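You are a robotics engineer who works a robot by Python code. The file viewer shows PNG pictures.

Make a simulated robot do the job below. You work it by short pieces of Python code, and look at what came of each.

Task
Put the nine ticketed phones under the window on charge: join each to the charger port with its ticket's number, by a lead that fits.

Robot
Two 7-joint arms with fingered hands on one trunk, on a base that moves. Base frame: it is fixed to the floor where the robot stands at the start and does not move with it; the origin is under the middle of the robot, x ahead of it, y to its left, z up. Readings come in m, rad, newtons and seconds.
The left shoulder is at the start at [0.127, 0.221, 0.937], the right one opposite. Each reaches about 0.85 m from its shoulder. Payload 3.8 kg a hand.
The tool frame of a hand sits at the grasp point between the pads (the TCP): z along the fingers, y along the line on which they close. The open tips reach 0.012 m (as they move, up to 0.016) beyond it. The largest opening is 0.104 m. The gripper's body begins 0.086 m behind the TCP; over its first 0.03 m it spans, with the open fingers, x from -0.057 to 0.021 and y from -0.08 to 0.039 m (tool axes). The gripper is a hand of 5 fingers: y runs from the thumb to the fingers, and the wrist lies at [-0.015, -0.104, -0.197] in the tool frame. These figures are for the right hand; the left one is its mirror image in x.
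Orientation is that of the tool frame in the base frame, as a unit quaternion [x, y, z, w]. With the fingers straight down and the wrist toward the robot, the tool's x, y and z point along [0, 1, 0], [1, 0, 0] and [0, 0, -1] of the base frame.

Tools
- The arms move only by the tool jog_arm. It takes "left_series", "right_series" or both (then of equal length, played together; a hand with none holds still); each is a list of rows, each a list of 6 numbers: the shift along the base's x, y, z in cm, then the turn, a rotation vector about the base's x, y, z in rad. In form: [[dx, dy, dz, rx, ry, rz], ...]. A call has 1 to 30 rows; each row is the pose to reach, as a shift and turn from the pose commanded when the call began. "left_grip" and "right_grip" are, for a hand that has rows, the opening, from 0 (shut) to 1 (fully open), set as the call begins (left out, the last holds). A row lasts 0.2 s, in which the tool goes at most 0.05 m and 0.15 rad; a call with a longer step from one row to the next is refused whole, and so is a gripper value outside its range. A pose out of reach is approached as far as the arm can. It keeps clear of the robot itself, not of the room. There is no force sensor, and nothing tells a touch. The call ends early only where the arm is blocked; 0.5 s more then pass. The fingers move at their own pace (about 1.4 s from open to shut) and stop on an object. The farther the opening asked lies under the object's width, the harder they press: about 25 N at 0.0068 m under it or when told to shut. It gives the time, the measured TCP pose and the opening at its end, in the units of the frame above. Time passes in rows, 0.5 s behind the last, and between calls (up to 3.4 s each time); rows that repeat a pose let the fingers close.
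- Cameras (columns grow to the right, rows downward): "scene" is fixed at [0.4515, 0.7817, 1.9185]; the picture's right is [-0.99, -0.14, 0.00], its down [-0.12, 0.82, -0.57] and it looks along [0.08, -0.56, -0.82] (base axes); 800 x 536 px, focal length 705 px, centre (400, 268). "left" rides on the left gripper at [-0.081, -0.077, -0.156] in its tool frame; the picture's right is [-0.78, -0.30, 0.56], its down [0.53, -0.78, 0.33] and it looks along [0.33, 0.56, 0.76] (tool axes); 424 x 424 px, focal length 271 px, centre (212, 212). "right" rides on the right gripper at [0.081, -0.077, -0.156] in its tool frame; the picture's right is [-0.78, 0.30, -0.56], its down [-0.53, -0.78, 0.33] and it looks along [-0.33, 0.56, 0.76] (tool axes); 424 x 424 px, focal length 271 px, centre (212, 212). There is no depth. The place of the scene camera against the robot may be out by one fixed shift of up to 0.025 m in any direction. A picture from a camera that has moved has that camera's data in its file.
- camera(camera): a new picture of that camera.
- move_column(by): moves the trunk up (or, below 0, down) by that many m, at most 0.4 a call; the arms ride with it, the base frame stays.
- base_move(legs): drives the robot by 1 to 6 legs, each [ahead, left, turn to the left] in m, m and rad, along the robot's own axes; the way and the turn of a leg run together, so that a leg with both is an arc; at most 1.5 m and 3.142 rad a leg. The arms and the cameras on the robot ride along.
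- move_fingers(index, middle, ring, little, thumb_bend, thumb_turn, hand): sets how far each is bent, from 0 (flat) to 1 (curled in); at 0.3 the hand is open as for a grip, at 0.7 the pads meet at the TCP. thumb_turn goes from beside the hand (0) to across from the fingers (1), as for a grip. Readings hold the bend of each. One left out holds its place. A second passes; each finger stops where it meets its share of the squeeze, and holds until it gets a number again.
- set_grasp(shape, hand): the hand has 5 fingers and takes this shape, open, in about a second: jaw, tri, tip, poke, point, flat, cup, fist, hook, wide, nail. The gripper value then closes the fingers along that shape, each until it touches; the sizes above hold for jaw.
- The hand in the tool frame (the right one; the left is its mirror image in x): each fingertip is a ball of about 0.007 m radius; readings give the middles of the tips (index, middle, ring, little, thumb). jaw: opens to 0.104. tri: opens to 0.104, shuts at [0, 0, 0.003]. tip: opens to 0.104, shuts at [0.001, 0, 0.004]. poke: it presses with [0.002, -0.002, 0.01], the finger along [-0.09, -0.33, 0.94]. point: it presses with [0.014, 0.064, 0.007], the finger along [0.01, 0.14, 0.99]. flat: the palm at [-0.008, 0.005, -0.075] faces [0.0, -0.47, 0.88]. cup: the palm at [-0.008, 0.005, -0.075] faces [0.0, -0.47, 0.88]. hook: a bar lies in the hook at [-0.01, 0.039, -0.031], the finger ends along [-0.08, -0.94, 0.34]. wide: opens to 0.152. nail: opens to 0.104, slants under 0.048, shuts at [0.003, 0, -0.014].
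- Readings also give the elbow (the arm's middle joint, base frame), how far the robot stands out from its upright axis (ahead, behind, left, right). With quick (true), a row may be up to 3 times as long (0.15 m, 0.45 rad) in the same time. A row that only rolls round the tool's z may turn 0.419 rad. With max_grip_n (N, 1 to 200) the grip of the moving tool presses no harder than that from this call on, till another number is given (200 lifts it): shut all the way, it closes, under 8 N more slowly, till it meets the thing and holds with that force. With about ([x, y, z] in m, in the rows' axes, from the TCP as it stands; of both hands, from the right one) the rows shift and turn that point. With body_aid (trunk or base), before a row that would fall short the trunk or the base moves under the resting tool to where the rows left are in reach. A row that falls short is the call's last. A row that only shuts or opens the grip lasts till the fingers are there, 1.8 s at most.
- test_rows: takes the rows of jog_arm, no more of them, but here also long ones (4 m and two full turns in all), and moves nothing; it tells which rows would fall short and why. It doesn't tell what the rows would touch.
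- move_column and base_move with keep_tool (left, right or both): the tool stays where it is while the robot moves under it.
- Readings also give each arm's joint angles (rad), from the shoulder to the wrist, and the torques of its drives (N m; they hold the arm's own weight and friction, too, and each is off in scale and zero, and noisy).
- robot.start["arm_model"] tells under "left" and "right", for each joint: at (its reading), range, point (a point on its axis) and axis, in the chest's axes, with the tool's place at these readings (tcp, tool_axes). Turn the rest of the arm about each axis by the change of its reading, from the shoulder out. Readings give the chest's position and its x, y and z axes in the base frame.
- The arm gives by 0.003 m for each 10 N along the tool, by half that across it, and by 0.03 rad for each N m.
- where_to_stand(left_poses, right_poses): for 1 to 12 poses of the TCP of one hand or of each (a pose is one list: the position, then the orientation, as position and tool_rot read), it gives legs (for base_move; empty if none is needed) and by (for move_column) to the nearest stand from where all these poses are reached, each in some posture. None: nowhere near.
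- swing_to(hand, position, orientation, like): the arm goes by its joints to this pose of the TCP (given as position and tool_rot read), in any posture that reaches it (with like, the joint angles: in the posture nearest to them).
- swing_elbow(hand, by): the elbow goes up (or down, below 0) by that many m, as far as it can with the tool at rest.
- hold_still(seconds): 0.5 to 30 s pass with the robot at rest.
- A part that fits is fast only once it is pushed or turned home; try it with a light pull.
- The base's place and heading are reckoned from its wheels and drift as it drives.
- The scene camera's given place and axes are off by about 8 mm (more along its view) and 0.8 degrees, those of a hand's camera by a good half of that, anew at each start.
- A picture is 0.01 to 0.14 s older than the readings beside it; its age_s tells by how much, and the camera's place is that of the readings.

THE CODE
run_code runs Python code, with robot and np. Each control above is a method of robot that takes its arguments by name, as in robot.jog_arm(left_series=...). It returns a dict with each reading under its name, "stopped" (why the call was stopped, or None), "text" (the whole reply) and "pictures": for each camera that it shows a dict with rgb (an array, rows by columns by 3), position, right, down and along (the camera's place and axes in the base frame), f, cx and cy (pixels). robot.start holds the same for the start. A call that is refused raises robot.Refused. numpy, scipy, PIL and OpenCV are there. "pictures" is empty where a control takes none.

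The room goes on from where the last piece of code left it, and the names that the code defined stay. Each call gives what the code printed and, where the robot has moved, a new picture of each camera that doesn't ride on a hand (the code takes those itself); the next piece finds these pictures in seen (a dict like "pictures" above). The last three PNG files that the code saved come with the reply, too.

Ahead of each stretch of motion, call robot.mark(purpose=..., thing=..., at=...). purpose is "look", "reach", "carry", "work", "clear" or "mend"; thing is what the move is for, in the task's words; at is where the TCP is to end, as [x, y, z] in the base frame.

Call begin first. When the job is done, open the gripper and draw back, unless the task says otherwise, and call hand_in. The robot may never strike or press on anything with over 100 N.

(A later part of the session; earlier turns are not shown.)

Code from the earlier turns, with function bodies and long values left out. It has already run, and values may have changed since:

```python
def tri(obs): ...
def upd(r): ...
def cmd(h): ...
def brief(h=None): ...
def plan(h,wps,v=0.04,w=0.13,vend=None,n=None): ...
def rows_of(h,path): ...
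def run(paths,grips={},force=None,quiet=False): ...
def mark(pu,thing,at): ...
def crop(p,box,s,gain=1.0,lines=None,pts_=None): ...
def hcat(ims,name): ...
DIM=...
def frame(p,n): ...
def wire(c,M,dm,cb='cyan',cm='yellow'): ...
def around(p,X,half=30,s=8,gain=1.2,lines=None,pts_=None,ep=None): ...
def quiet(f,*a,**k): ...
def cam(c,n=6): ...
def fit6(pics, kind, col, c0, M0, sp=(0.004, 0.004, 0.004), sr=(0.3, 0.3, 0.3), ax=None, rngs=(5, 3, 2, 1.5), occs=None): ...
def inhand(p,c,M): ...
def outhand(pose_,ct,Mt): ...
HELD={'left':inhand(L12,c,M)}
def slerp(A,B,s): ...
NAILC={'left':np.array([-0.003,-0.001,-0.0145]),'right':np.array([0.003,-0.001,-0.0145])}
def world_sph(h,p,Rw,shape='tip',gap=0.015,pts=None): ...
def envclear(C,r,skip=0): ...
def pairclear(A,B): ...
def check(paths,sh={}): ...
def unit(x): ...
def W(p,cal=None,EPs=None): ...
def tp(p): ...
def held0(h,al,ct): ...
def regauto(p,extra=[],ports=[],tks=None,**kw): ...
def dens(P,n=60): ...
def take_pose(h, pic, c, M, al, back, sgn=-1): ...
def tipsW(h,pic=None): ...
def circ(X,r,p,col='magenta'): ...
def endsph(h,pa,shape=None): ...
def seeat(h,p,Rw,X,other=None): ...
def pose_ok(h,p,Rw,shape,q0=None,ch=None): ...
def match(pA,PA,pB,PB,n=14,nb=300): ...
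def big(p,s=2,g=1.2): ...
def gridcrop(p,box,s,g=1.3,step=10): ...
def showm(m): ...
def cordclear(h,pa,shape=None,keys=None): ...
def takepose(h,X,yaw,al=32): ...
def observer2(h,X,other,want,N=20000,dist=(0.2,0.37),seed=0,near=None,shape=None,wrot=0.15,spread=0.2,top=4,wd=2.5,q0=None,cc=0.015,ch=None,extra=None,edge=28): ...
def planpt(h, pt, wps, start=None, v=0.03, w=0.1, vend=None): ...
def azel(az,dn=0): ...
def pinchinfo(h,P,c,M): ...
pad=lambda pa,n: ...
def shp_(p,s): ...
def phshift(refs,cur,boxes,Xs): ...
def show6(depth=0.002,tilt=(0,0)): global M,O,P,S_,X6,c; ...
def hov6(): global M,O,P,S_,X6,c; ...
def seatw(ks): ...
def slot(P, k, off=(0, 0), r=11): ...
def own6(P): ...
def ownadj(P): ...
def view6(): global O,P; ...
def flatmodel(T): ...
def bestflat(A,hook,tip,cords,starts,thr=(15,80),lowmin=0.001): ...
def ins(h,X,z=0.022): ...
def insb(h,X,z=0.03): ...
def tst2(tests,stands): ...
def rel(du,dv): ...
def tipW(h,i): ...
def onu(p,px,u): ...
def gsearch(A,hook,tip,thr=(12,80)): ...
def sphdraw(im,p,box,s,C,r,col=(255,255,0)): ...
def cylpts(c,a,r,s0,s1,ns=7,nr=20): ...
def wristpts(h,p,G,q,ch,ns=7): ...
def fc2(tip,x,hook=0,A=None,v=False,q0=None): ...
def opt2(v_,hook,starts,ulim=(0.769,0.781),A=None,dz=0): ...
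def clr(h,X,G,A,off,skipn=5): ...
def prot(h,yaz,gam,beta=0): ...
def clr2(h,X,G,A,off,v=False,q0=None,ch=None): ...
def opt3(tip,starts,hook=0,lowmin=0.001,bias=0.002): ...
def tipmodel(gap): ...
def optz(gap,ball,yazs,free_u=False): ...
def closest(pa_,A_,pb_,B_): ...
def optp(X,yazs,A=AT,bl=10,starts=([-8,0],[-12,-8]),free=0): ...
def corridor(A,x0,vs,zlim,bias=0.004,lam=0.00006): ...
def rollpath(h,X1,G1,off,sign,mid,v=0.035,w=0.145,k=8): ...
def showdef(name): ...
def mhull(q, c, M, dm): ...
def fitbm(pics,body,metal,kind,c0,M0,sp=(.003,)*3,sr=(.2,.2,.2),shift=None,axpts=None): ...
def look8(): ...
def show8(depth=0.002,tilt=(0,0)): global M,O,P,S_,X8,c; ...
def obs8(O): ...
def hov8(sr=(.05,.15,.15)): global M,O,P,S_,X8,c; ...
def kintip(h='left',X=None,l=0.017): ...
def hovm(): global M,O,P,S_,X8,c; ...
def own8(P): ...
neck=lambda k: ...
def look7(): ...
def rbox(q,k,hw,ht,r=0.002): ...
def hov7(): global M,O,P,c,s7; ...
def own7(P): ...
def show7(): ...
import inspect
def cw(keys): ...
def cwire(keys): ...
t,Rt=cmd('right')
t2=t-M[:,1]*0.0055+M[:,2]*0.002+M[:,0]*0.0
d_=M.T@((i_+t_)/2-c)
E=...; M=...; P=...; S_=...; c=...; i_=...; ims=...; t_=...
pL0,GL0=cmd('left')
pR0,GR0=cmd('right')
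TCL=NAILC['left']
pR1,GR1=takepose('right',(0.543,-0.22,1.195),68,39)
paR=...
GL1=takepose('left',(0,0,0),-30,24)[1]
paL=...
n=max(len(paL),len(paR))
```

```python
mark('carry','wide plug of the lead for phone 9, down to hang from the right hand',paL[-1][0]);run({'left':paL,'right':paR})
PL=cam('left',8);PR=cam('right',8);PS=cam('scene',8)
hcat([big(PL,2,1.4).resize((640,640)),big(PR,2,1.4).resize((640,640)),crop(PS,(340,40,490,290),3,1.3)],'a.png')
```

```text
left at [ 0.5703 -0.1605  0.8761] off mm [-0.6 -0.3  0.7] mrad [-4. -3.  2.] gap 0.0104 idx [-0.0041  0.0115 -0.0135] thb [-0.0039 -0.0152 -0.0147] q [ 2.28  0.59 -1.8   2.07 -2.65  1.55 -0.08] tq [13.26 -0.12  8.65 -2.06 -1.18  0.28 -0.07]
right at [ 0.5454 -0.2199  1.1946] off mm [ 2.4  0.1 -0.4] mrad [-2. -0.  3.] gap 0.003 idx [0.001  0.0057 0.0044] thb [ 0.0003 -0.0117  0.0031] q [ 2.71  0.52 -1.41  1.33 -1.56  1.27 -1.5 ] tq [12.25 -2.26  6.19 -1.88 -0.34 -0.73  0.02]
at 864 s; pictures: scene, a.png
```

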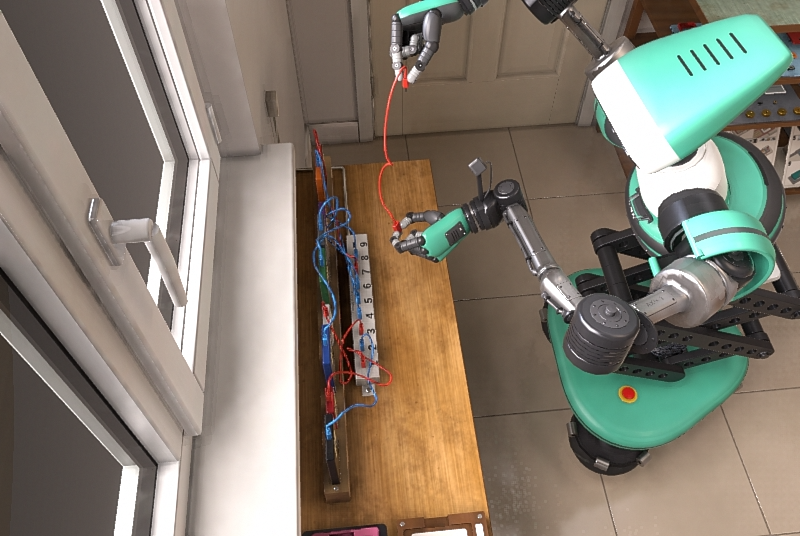

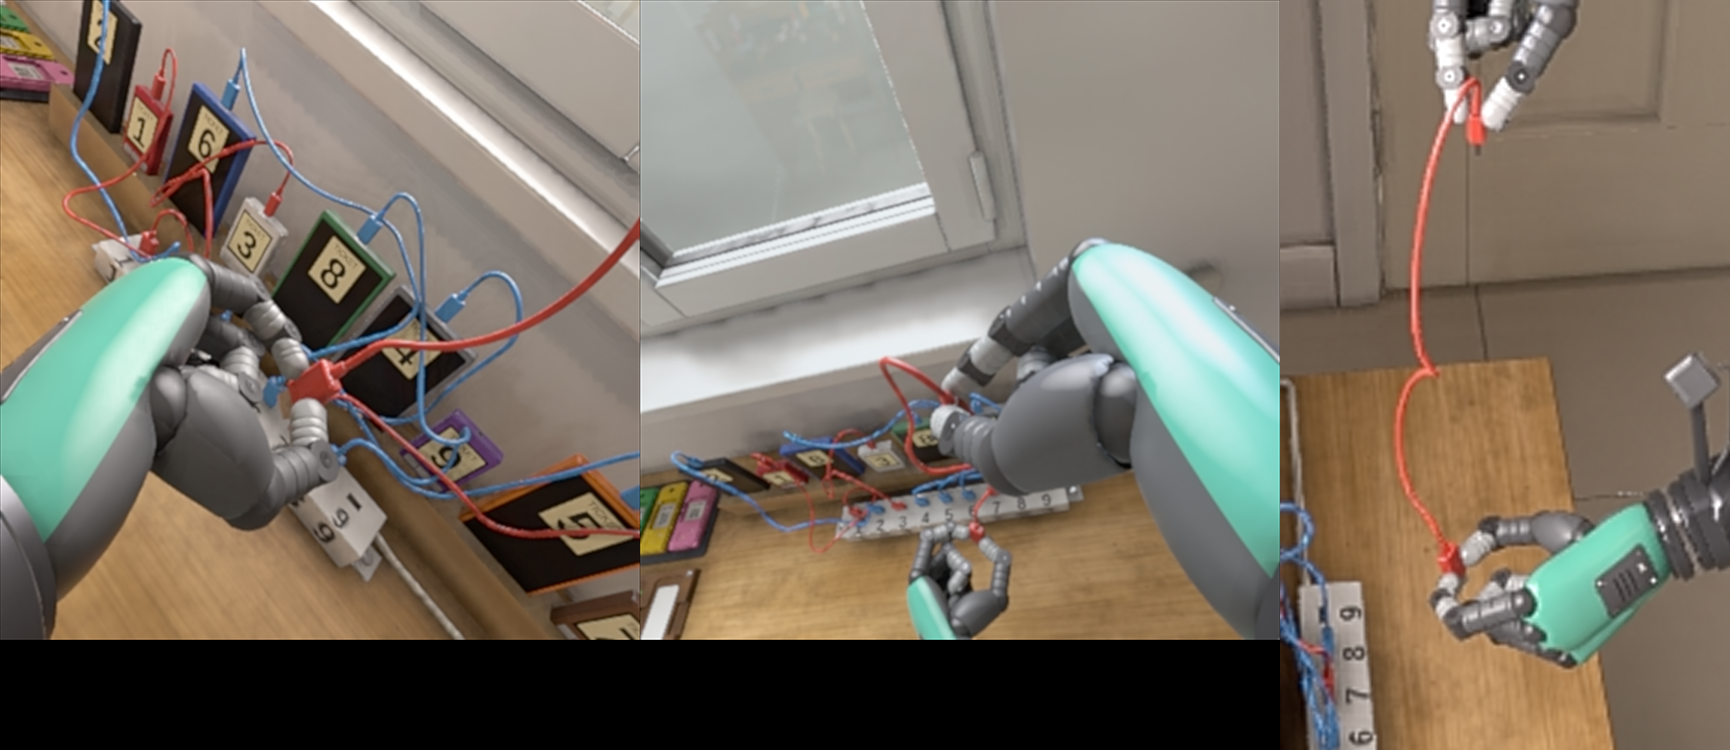

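```python
PR=cam('right',16);S_=cam('scene',16)
c0,M0=outhand(tp(PR),*HELD['right']);i_,t_=tipsW('right',PR)
hcat([around(PR,c0,30,10,1.4,wire(c0,M0,DIM['B'])),around(PR,c0,30,10,1.4),around(S_,c0,20,15,1.3,wire(c0,M0,DIM['B'])+circ(i_,.007,S_)+circ(t_,.007,S_))],'a.png');hcat([around(S_,c0,20,15,1.3)],'b.png');brief('right')
```

```text
right at [ 0.5454 -0.2199  1.1946] off mm [ 2.4  0.1 -0.4] mrad [-2. -0.  3.] gap 0.003 idx [0.001  0.0057 0.0044] thb [ 0.0003 -0.0117  0.0031] q [ 2.71  0.52 -1.41  1.33 -1.56  1.27 -1.5 ] tq [12.25 -2.26  6.19 -1.88 -0.34 -0.73  0.02]
at 864 s; pictures: a.png, b.png
```

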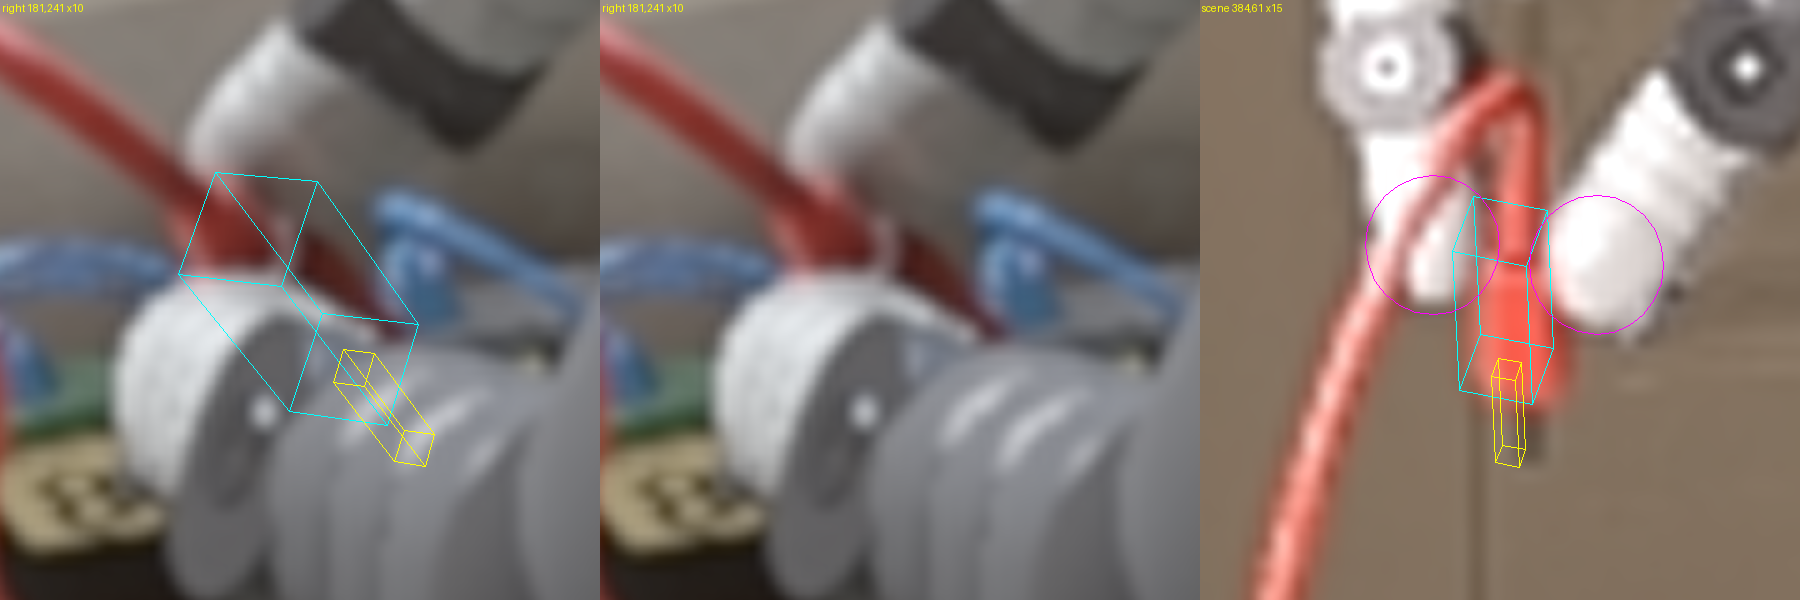

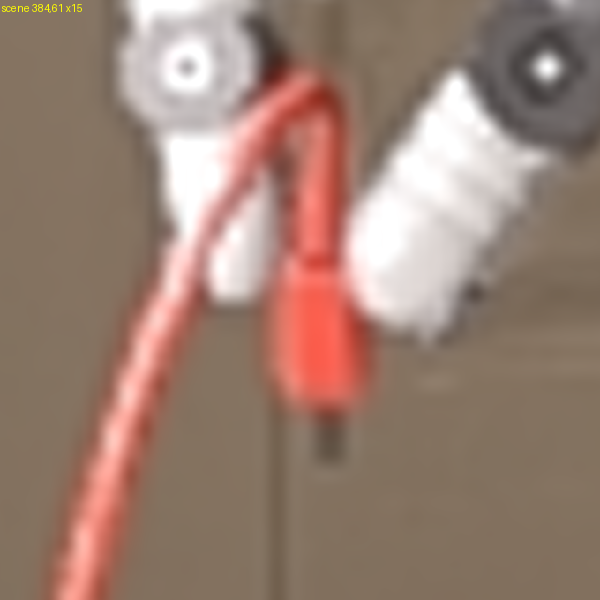

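```python
hcat([gridcrop(PR,(185,245,230,290),15,1.6,5),gridcrop(S_,(392,64,420,96),21,1.2,5)],'b.png')
Xt,r1=tri([(W(PR),200.5,262.5),(W(S_),405.1,77.0)]);print(Xt,r1,inhand(PR,Xt,M0)[0])
```

```text
[ 0.5439 -0.2115  1.1966] [array([-0.5,  2. ]), array([-0.8, -0.5])] [ 0.0061 -0.0037  0.0033]
at 864 s; pictures: b.png
```

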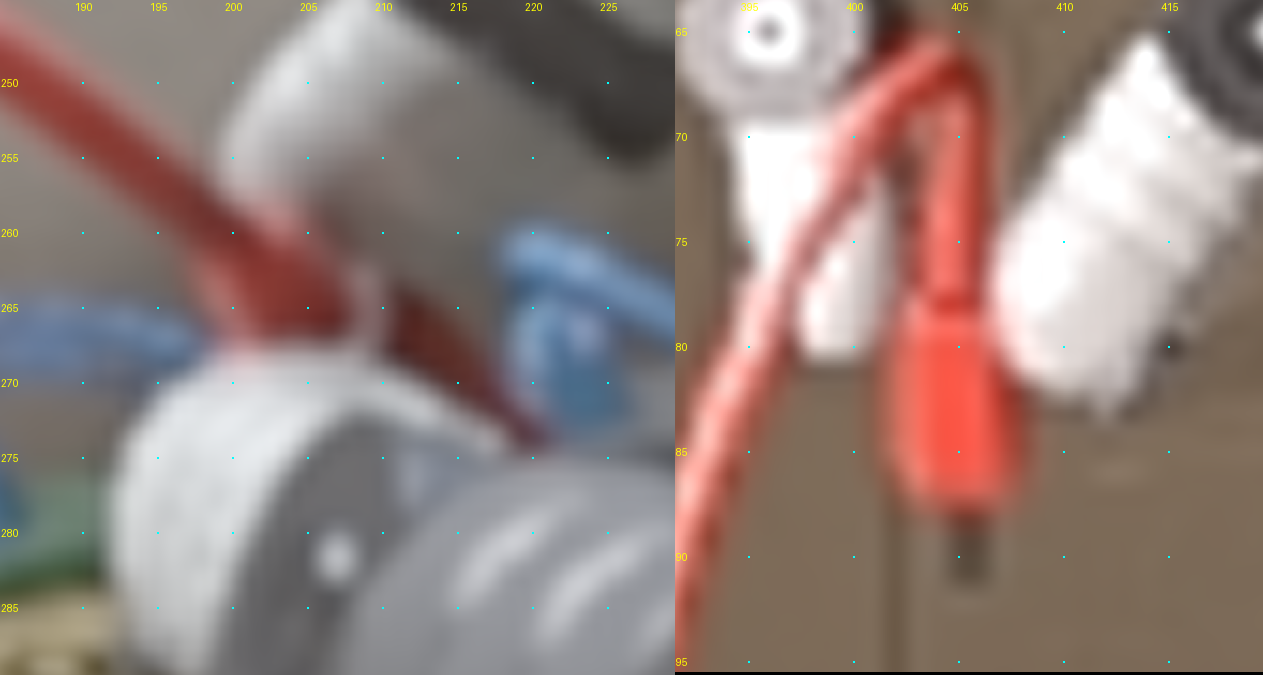

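```python
bR=[(197.6,263),(198.3,265.5),(212,263.5),(215,266),(218,269.5),(221.3,274),(203,258.3),(206,260)]
bS=[(401.6,82),(401.8,85),(402.7,87.4),(405,88.1),(407.3,87),(408.1,84),(407.9,82),(402.3,78)]
mS=[(404.4,89.5),(406.3,89.5),(405.4,91.4)]
c,M=fitbm([PR,S_],[bR,bS],[[],mS],'B',c0,M0,sp=(.003,.001,.003),sr=(.25,.3,.1),shift=[0.2,0.4],axpts=[[(196,257.3),(191,253)],[(404.7,74),(404.6,71)]]);pinchinfo('right',PR,c,M)
hcat([around(PR,c,30,10,1.4,wire(c,M,DIM['B'])),around(S_,c,20,15,1.3,wire(c,M,DIM['B'])+circ(i_,.007,S_)+circ(t_,.007,S_))],'a.png')
```

```text
rms 0.92 shifts [ 0.  -0.1  1.   0.6]
c [ 0.5444 -0.2148  1.1847] axis [-0.0473 -0.2093 -0.9767] in hand [-0.005  -0.002   0.0085] alpha 26.8 pinch (along,width,thick) [-7.2 -0.6  1.8] y [ 0.033  0.995 -0.091]
at 864 s; pictures: a.png
```

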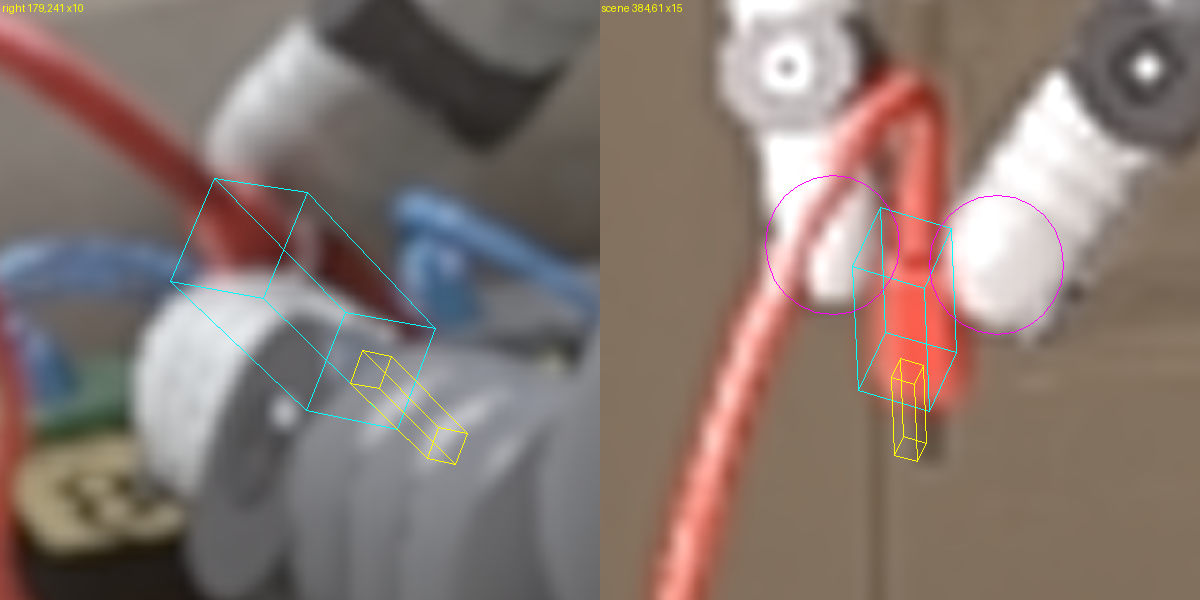

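```python
HELD['right']=inhand(PR,c,M)
t,Rt=cmd('left');zl=Rt.apply([0,0,1]);GT=takepose('left',(0,0,0),-30,32)[1]
pb=np.array([0.575,-0.165,0.858])-GT.apply([0,0,0.06])
paL=plan('left',[(t-zl*0.038,slerp(Rt,GT,0.5)),(pb,GT)],v=0.018,vend=0.008);check({'left':paL},{'left':('tip',0.05),'right':('tip',0.008)})
tx=robot.test_rows(left_series=rows_of('left',paL))['text'];print(tx[:60])
if tx.startswith('every'):
    mark('reach','wide plug of the lead for phone 9: take it anew between the fingertips',pb+GT.apply([0,0,0.06]))
    upd(robot.set_grasp(shape='tip',hand='left'))
    run({'left':paL},{'left':0.29})
```

```text
left n 5 err 0.0000 margin 0.23 |j6| 1.54 body ((0.1252, 8, 'table'), 0) fingers ((0.1059, 0, 'ph8'), 0) q [ 2.39  0.67 -1.78  2.18 -2.43  1.6  -0.19]
between (0.168, 4)
every row is in reach
left fingertips at the last pose, as n
left at [ 0.5293 -0.1393  0.8909] off mm [-1.6  0.2  1.1] mrad [ 2. -2. -2.] gap 0.0323 idx [-0.0009  0.021   0.0041] thb [ 0.0002 -0.0241  0.0025] q [ 2.35  0.68 -1.74  2.19 -2.44  1.63 -0.22] tq [12.94  0.1   8.02 -3.11 -1.11  0.29 -0.09]
at 867 s; pictures: scene
```

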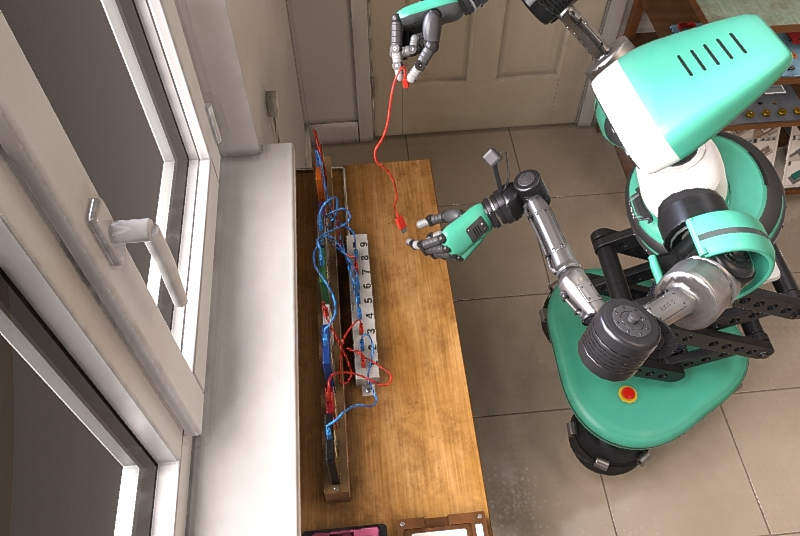

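```python
PL=cam('left',12);PR=cam('right',10);PS=cam('scene',12)
hcat([big(PL,2,1.4),gridcrop(PS,(365,190,425,260),10,1.3,5)],'a.png')
```

```text
at 867 s; pictures: a.png
```

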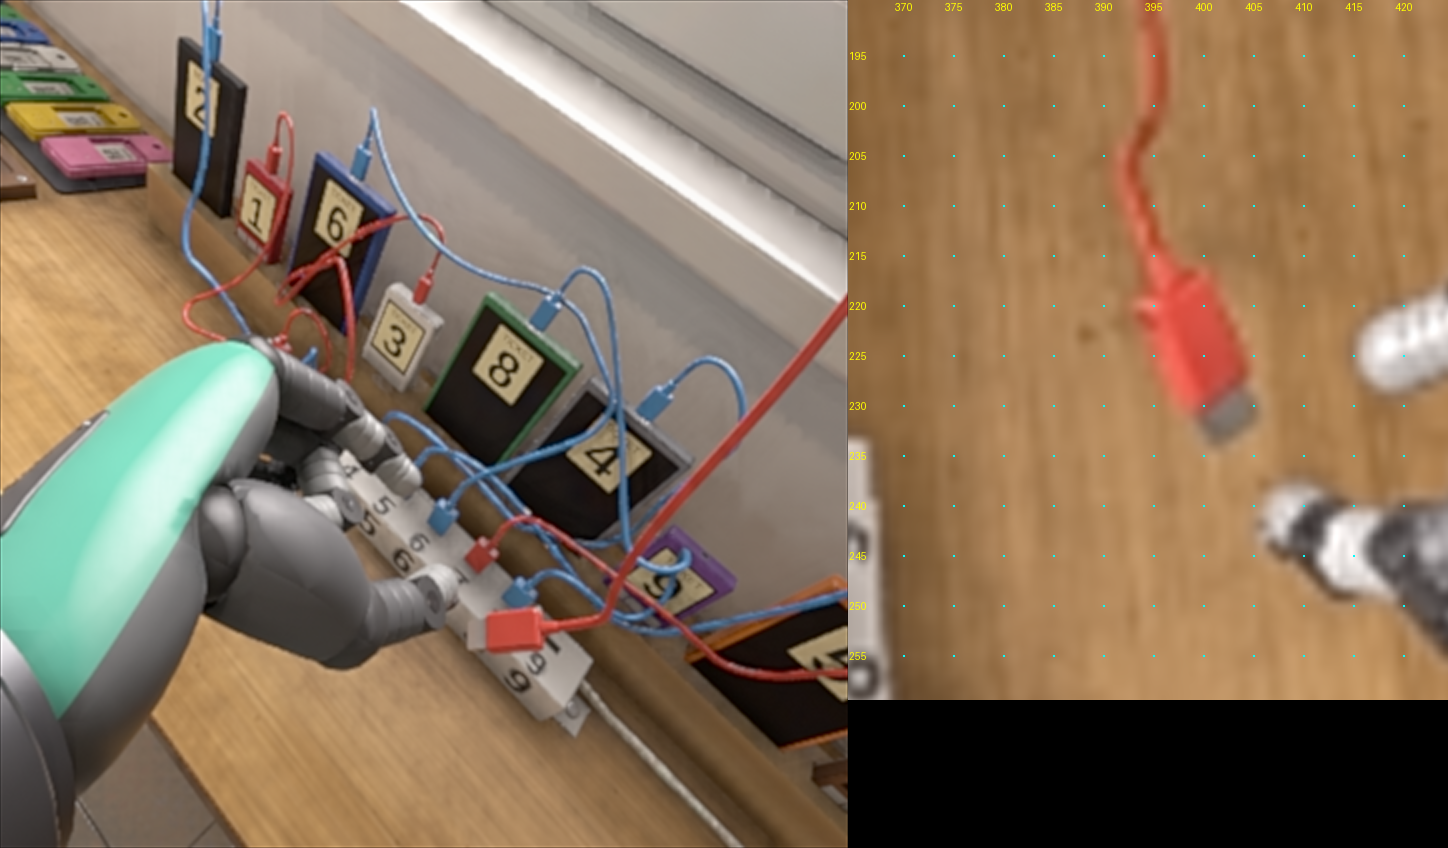

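```python
PL=cam('left',14);PS=cam('scene',14);regauto(PL,ports=[],tks=[8,4,3,6,1])
X0,r_=tri([(W(PL),257.5,315),(W(PS),398.8,223.5)]);Xt,r1=tri([(W(PL),235,316),(W(PS),402.8,232.5)]);Xk,r2=tri([(W(PL),285,312.5),(W(PS),394,212.5)]);ax=unit(Xt-Xk);print(X0,r_,ax,r1,r2);res=[]
for yw in(-60,-40,-20):
    c,M,E,x=fit6([PL,PS],'A','red',X0,frame(ax,-azel(yw)),sp=(.003,)*3,sr=(.3,.15,.15),rngs=(4,3,2,1.5));print(np.round(c,4),np.round(M[:,0],3),np.round(M[:,2],3),'yaw %.1f'%np.degrees(np.arctan2(-M[1,2],-M[0,2])),[len(e) for e in E]);res.append((c,M,E))
c,M,E=res[1]
hcat([around(PL,c,28,11,1.4,wire(c,M,DIM['A']),None,E[0]),around(PS,c,14,22,1.3,wire(c,M,DIM['A']),None,E[1])],'a.png')
```

```text
tickets [8, 3, 6, 1]
reg left [-0.1  0.1 -0.1  0.1 -0.4 -0.1] res px [ 0.1  0.2 -0.  -0.4  0.1  0.1 -0.2  0. ]
[ 0.5564 -0.1948  0.8549] [array([-0.4,  0. ]), array([-0.1, -0.1])] [-0.3339  0.5665 -0.7534] [array([ 0., -0.]), array([0., 0.])] [array([0., 0.]), array([0., 0.])]
[ 0.5557 -0.1938  0.855 ] [-0.329  0.469 -0.82 ] [-0.514  0.64   0.572] yaw -51.2 [61, 26]
[ 0.5557 -0.1938  0.8549] [-0.328  0.47  -0.819] [-0.525  0.63   0.572] yaw -50.2 [62, 26]
[ 0.5535 -0.1937  0.8585] [-0.341  0.528 -0.778] [-0.914  0.007  0.405] yaw -0.5 [66, 15]
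at 867 s; pictures: a.png
```

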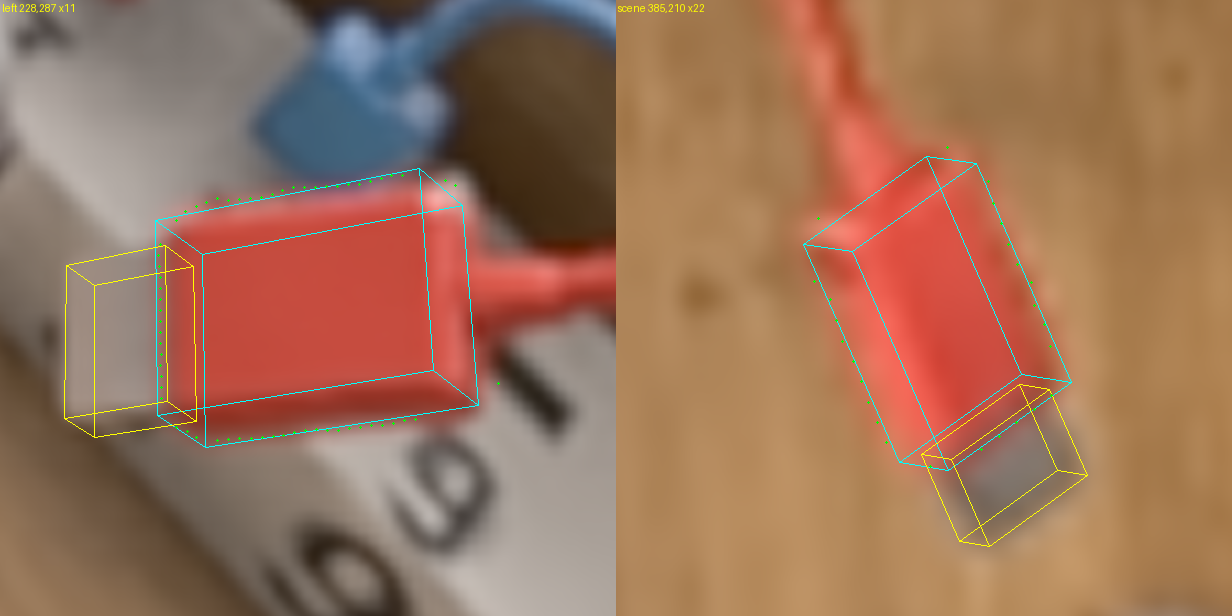

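```python
S9=[(394,212),(392.5,205),(395.5,198),(394,188),(390,177),(381,166),(375,157),(378,147),(385,135),(388,110),(392,85),(398,72),(404,66)]
L9=[(272,314),(290,312),(302,308),(308,295),(325,268),(360,222),(400,175),(424,148)]
m_=match(PL,L9,PS,S9,n=9);showm([r[:3] for r in m_])
M=frame([-0.33,0.50,-0.80],[-0.52,0.63,0.57])
for al in(31,26):
    pt,Gt=take_pose('left',PL,c,M,al,0.005,sgn=1);zl=Gt.apply([0,0,1]);print(al,np.round(pt,3),np.round(zl,2),np.round(Gt.apply([0,1,0]),2),'cam',np.round(pt+Gt.apply([-0.081,-0.077,-0.156]),3))
    for b in(0.04,0):
        q,e,m,sp=pose_ok('left',pt-zl*b,Gt,('tip',0.03));print('  e%.3f m%.2f'%(e,m),np.round(q,2),envclear(*sp),'R %.3f'%pairclear(sp,endsph('right',[cmd('right')])))
hcat([crop(PS,(360,55,440,250),4,1.3),big(PR,2,1.4).resize((780,780))],'a.png')
```

```text
[([0.561, -0.205, 0.87], 0, np.float64(-11.0))]
[([0.566, -0.213, 0.887], 11, np.float64(0.2))]
[([0.562, -0.203, 0.919], 26, np.float64(0.2))]
[([0.563, -0.197, 0.942], 37, np.float64(0.5))]
[([0.565, -0.193, 0.961], 47, np.float64(0.7))]
[([0.567, -0.19, 0.978], 57, np.float64(0.3))]
[([0.571, -0.188, 0.992], 66, np.float64(0.4))]
[([0.575, -0.187, 1.005], 75, np.float64(0.7))]
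[([0.581, -0.186, 1.016], 85, np.float64(0.3))]
31 [ 0.557 -0.195  0.861] [ 0.27 -0.27 -0.92] [0.79 0.61 0.05] cam [ 0.499 -0.26   1.032]
  e0.000 m0.45 [ 2.42  0.46 -1.64  1.75 -1.97  1.56 -1.09] (0.1233, 1, 'ph4') R 0.085
  e0.000 m0.50 [ 2.37  0.42 -1.69  1.73 -2.02  1.51 -1.04] (0.1081, 2, 'ph4') R 0.115
26 [ 0.557 -0.195  0.861] [ 0.31 -0.34 -0.89] [0.79 0.61 0.05] cam [ 0.489 -0.247  1.033]
  e0.000 m0.49 [ 2.39  0.52 -1.62  1.83 -2.03  1.52 -1.02] (0.1255, 1, 'ph4') R 0.093
  e0.000 m0.54 [ 2.34  0.47 -1.68  1.8  -2.09  1.47 -0.97] (0.1098, 2, 'ph4') R 0.118
at 867 s; pictures: a.png
```

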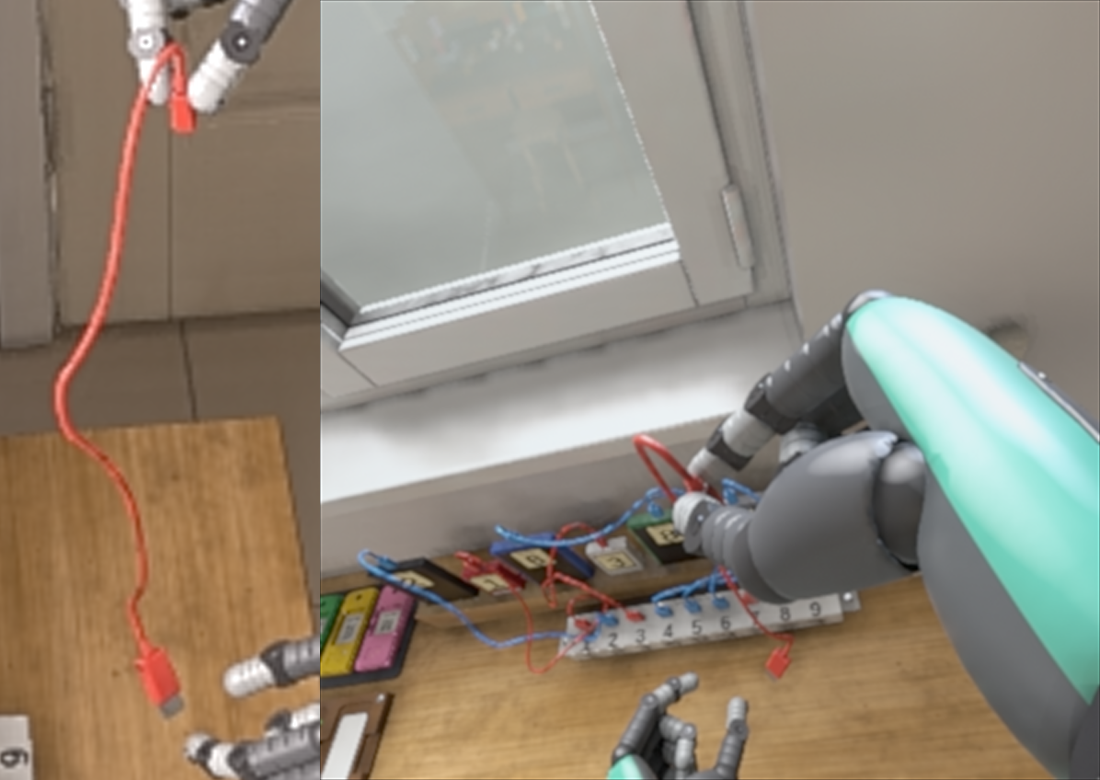

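```python
cord9=dens(np.array([[0.566,-0.213,0.887],[0.562,-0.203,0.919],[0.563,-0.197,0.942],[0.567,-0.19,0.978],[0.581,-0.186,1.016],[0.595,-0.18,1.06],[0.58,-0.17,1.15]]),50)
pt,Gt=take_pose('left',PL,c,M,29,0.0045,sgn=1);zl=Gt.apply([0,0,1]);t,Rt=cmd('left')
paL=plan('left',[(pt+M[:,2]*0.04-M[:,0]*0.006,Gt),(pt+M[:,2]*0.018-M[:,0]*0.002,Gt),(pt,Gt)],v=0.014,w=0.12,vend=0.006);check({'left':paL},{'left':('tip',0.031),'right':('tip',0.008)})
cc=[round(float(pairclear(world_sph('left',p,G,'tip',0.031),(cord9,np.full(50,0.002)))),3) for p,G in paL];print(cc)
tx=robot.test_rows(left_series=rows_of('left',paL))['text'];print(tx[:60])
if tx.startswith('every') and min(cc)>0.004:
    run({'left':paL})
```

```text
left n 11 err 0.0000 margin 0.34 |j6| 1.50 body ((0.1292, 6, 'ph4'), 10) fingers ((0.1085, 2, 'ph4'), 10) q [ 2.35  0.44 -1.68  1.76 -2.06  1.5  -1.02]
between (0.0995, 6)
[0.055, 0.054, 0.054, 0.053, 0.051, 0.047, 0.039, 0.032, 0.024, 0.018, 0.016]
every row is in reach
left fingertips at the last pose, as n
left at [ 0.5572 -0.1931  0.8601] off mm [ 0.1  1.3 -0.8] mrad [-2. -0.  2.] gap 0.0321 idx [-0.0013  0.0226  0.0031] thb [ 0.0006 -0.0235  0.0027] q [ 2.37  0.45 -1.71  1.76 -2.04  1.47 -1.  ] tq [14.4   0.55  8.42 -2.54 -1.11 -0.06  0.06]
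at 870 s; pictures: scene
```

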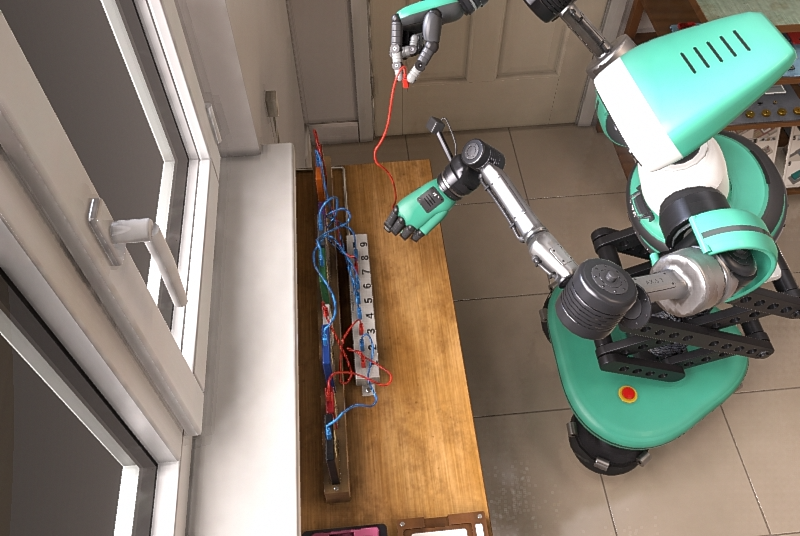

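```python
P=cam('left',14);S_=cam('scene',14)
try: regauto(P,ports=[],tks=[8,4,3,5,9])
except Exception as e: print(e)
c,M,E,x=fit6([P,S_],'A','red',c,M,sp=(.003,)*3,sr=(.1,.1,.1),rngs=(5,3,2,1.5));pinchinfo('left',P,c,M);i_,t_=tipsW('left',P)
hcat([around(P,c,30,10,1.4,wire(c,M,DIM['A']),None,E[0]),around(P,c,30,10,1.4),around(S_,c,20,15,1.3,wire(c,M,DIM['A'])+circ(i_,.007,S_)+circ(t_,.007,S_),None,E[1])],'a.png')
```

```text
tickets [8, 4, 9]
reg left [-0.5  0.3  0.6 -0.7 -0.4 -0.7] res px [ 0.2  0.2 -0.2  0.  -0.  -0.1]
c [ 0.5558 -0.1951  0.8582] axis [-0.3234  0.5323 -0.7823] in hand [ 0.0004 -0.002   0.0016] alpha 27.3 pinch (along,width,thick) [-0.  -1.4 -1.6] y [ 0.031 -0.996 -0.083]
at 870 s; pictures: a.png
```

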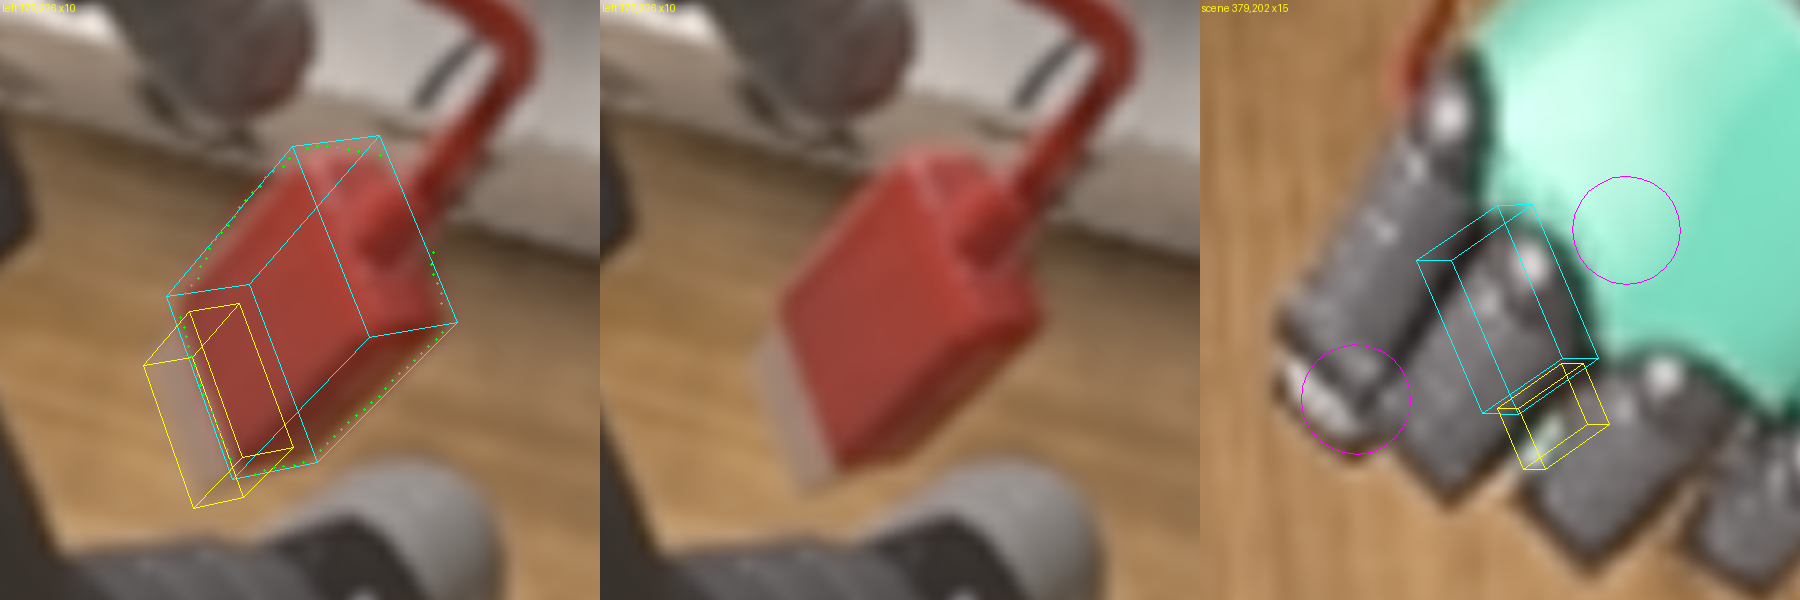

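```python
c,M,E,x=fit6([PL,P,PS],'A','red',np.array([0.5557,-0.1938,0.855]),M,sp=(.003,)*3,sr=(.1,.1,.1),rngs=(4,3,2,1.5));pinchinfo('left',P,c,M)
hcat([around(P,c,30,10,1.4,wire(c,M,DIM['A']),None,E[1]),around(PL,c,30,10,1.4,wire(c,M,DIM['A']),None,E[0]),around(PS,c,14,21,1.3,wire(c,M,DIM['A']),None,E[2])],'a.png');brief('right')
```

```text
c [ 0.5565 -0.1943  0.8559] axis [-0.3421  0.5271 -0.7779] in hand [ 0.0017 -0.001   0.0037] alpha 26.8 pinch (along,width,thick) [-2.2 -0.6 -0.2] y [ 0.013 -0.998 -0.069]
right at [ 0.5454 -0.2198  1.1946] off mm [ 2.4  0.2 -0.4] mrad [-2. -0.  3.] gap 0.0029 idx [0.0008 0.0067 0.0045] thb [ 0.0003 -0.0123  0.0036] q [ 2.7   0.53 -1.41  1.34 -1.56  1.26 -1.5 ] tq [11.95 -1.84  6.2  -1.79 -0.35 -0.78 -0.05]
at 870 s; pictures: a.png
```

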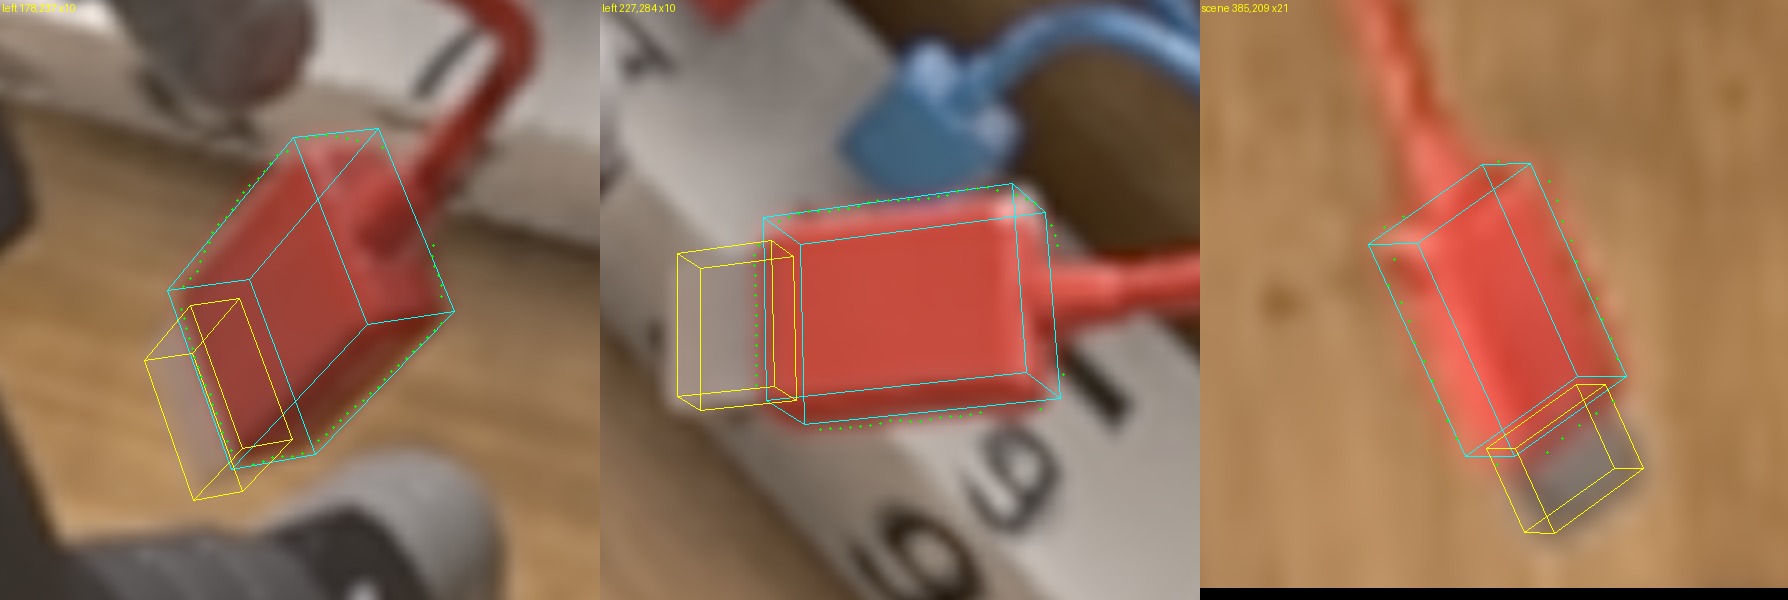

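```python
t,Rt=cmd('left');t2=t-M[:,0]*0.0036+M[:,2]*0.0003+M[:,1]*0.0003
run({'left':[(t2,Rt)]})
run({'left':[(t2,Rt)]*3},{'left':0},force=12)
P=cam('left',14);S_=cam('scene',12)
c,M,E,x=fit6([P],'A','red',*outhand(tp(P),*held0('left',27,(0.0048,-0.0016,0.0058))),sp=(.002,.0007,.001),sr=(.1,.12,.08),rngs=(4,3,2,1.5));pinchinfo('left',P,c,M);i_,t_=tipsW('left',P)
hcat([around(P,c,30,10,1.4,wire(c,M,DIM['A']),None,E[0]),around(P,c,30,10,1.4)],'a.png')
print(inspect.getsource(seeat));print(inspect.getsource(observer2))
```

```text
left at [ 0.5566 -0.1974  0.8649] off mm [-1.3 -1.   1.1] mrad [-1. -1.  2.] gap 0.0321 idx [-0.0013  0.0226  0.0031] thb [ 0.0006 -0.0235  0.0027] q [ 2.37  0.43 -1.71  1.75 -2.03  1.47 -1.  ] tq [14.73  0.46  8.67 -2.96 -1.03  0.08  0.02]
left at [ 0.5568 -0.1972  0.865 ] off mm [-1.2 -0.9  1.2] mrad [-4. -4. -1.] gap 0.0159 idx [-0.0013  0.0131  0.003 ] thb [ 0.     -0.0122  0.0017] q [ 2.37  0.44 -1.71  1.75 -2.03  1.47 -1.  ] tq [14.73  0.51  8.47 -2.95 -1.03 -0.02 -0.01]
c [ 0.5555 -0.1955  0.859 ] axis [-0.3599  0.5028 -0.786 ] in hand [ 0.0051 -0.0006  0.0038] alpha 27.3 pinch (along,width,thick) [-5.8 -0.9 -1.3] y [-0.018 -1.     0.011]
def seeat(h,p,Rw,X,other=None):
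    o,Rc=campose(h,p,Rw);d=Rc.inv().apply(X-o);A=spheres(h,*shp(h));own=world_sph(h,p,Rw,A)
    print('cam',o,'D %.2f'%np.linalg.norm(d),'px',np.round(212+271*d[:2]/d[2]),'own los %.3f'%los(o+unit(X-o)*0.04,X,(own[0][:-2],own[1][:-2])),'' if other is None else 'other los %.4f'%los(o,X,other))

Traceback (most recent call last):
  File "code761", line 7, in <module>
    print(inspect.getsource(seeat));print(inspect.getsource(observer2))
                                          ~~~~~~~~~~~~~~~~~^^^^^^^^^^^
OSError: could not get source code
at 873 s; pictures: scene, a.png
```

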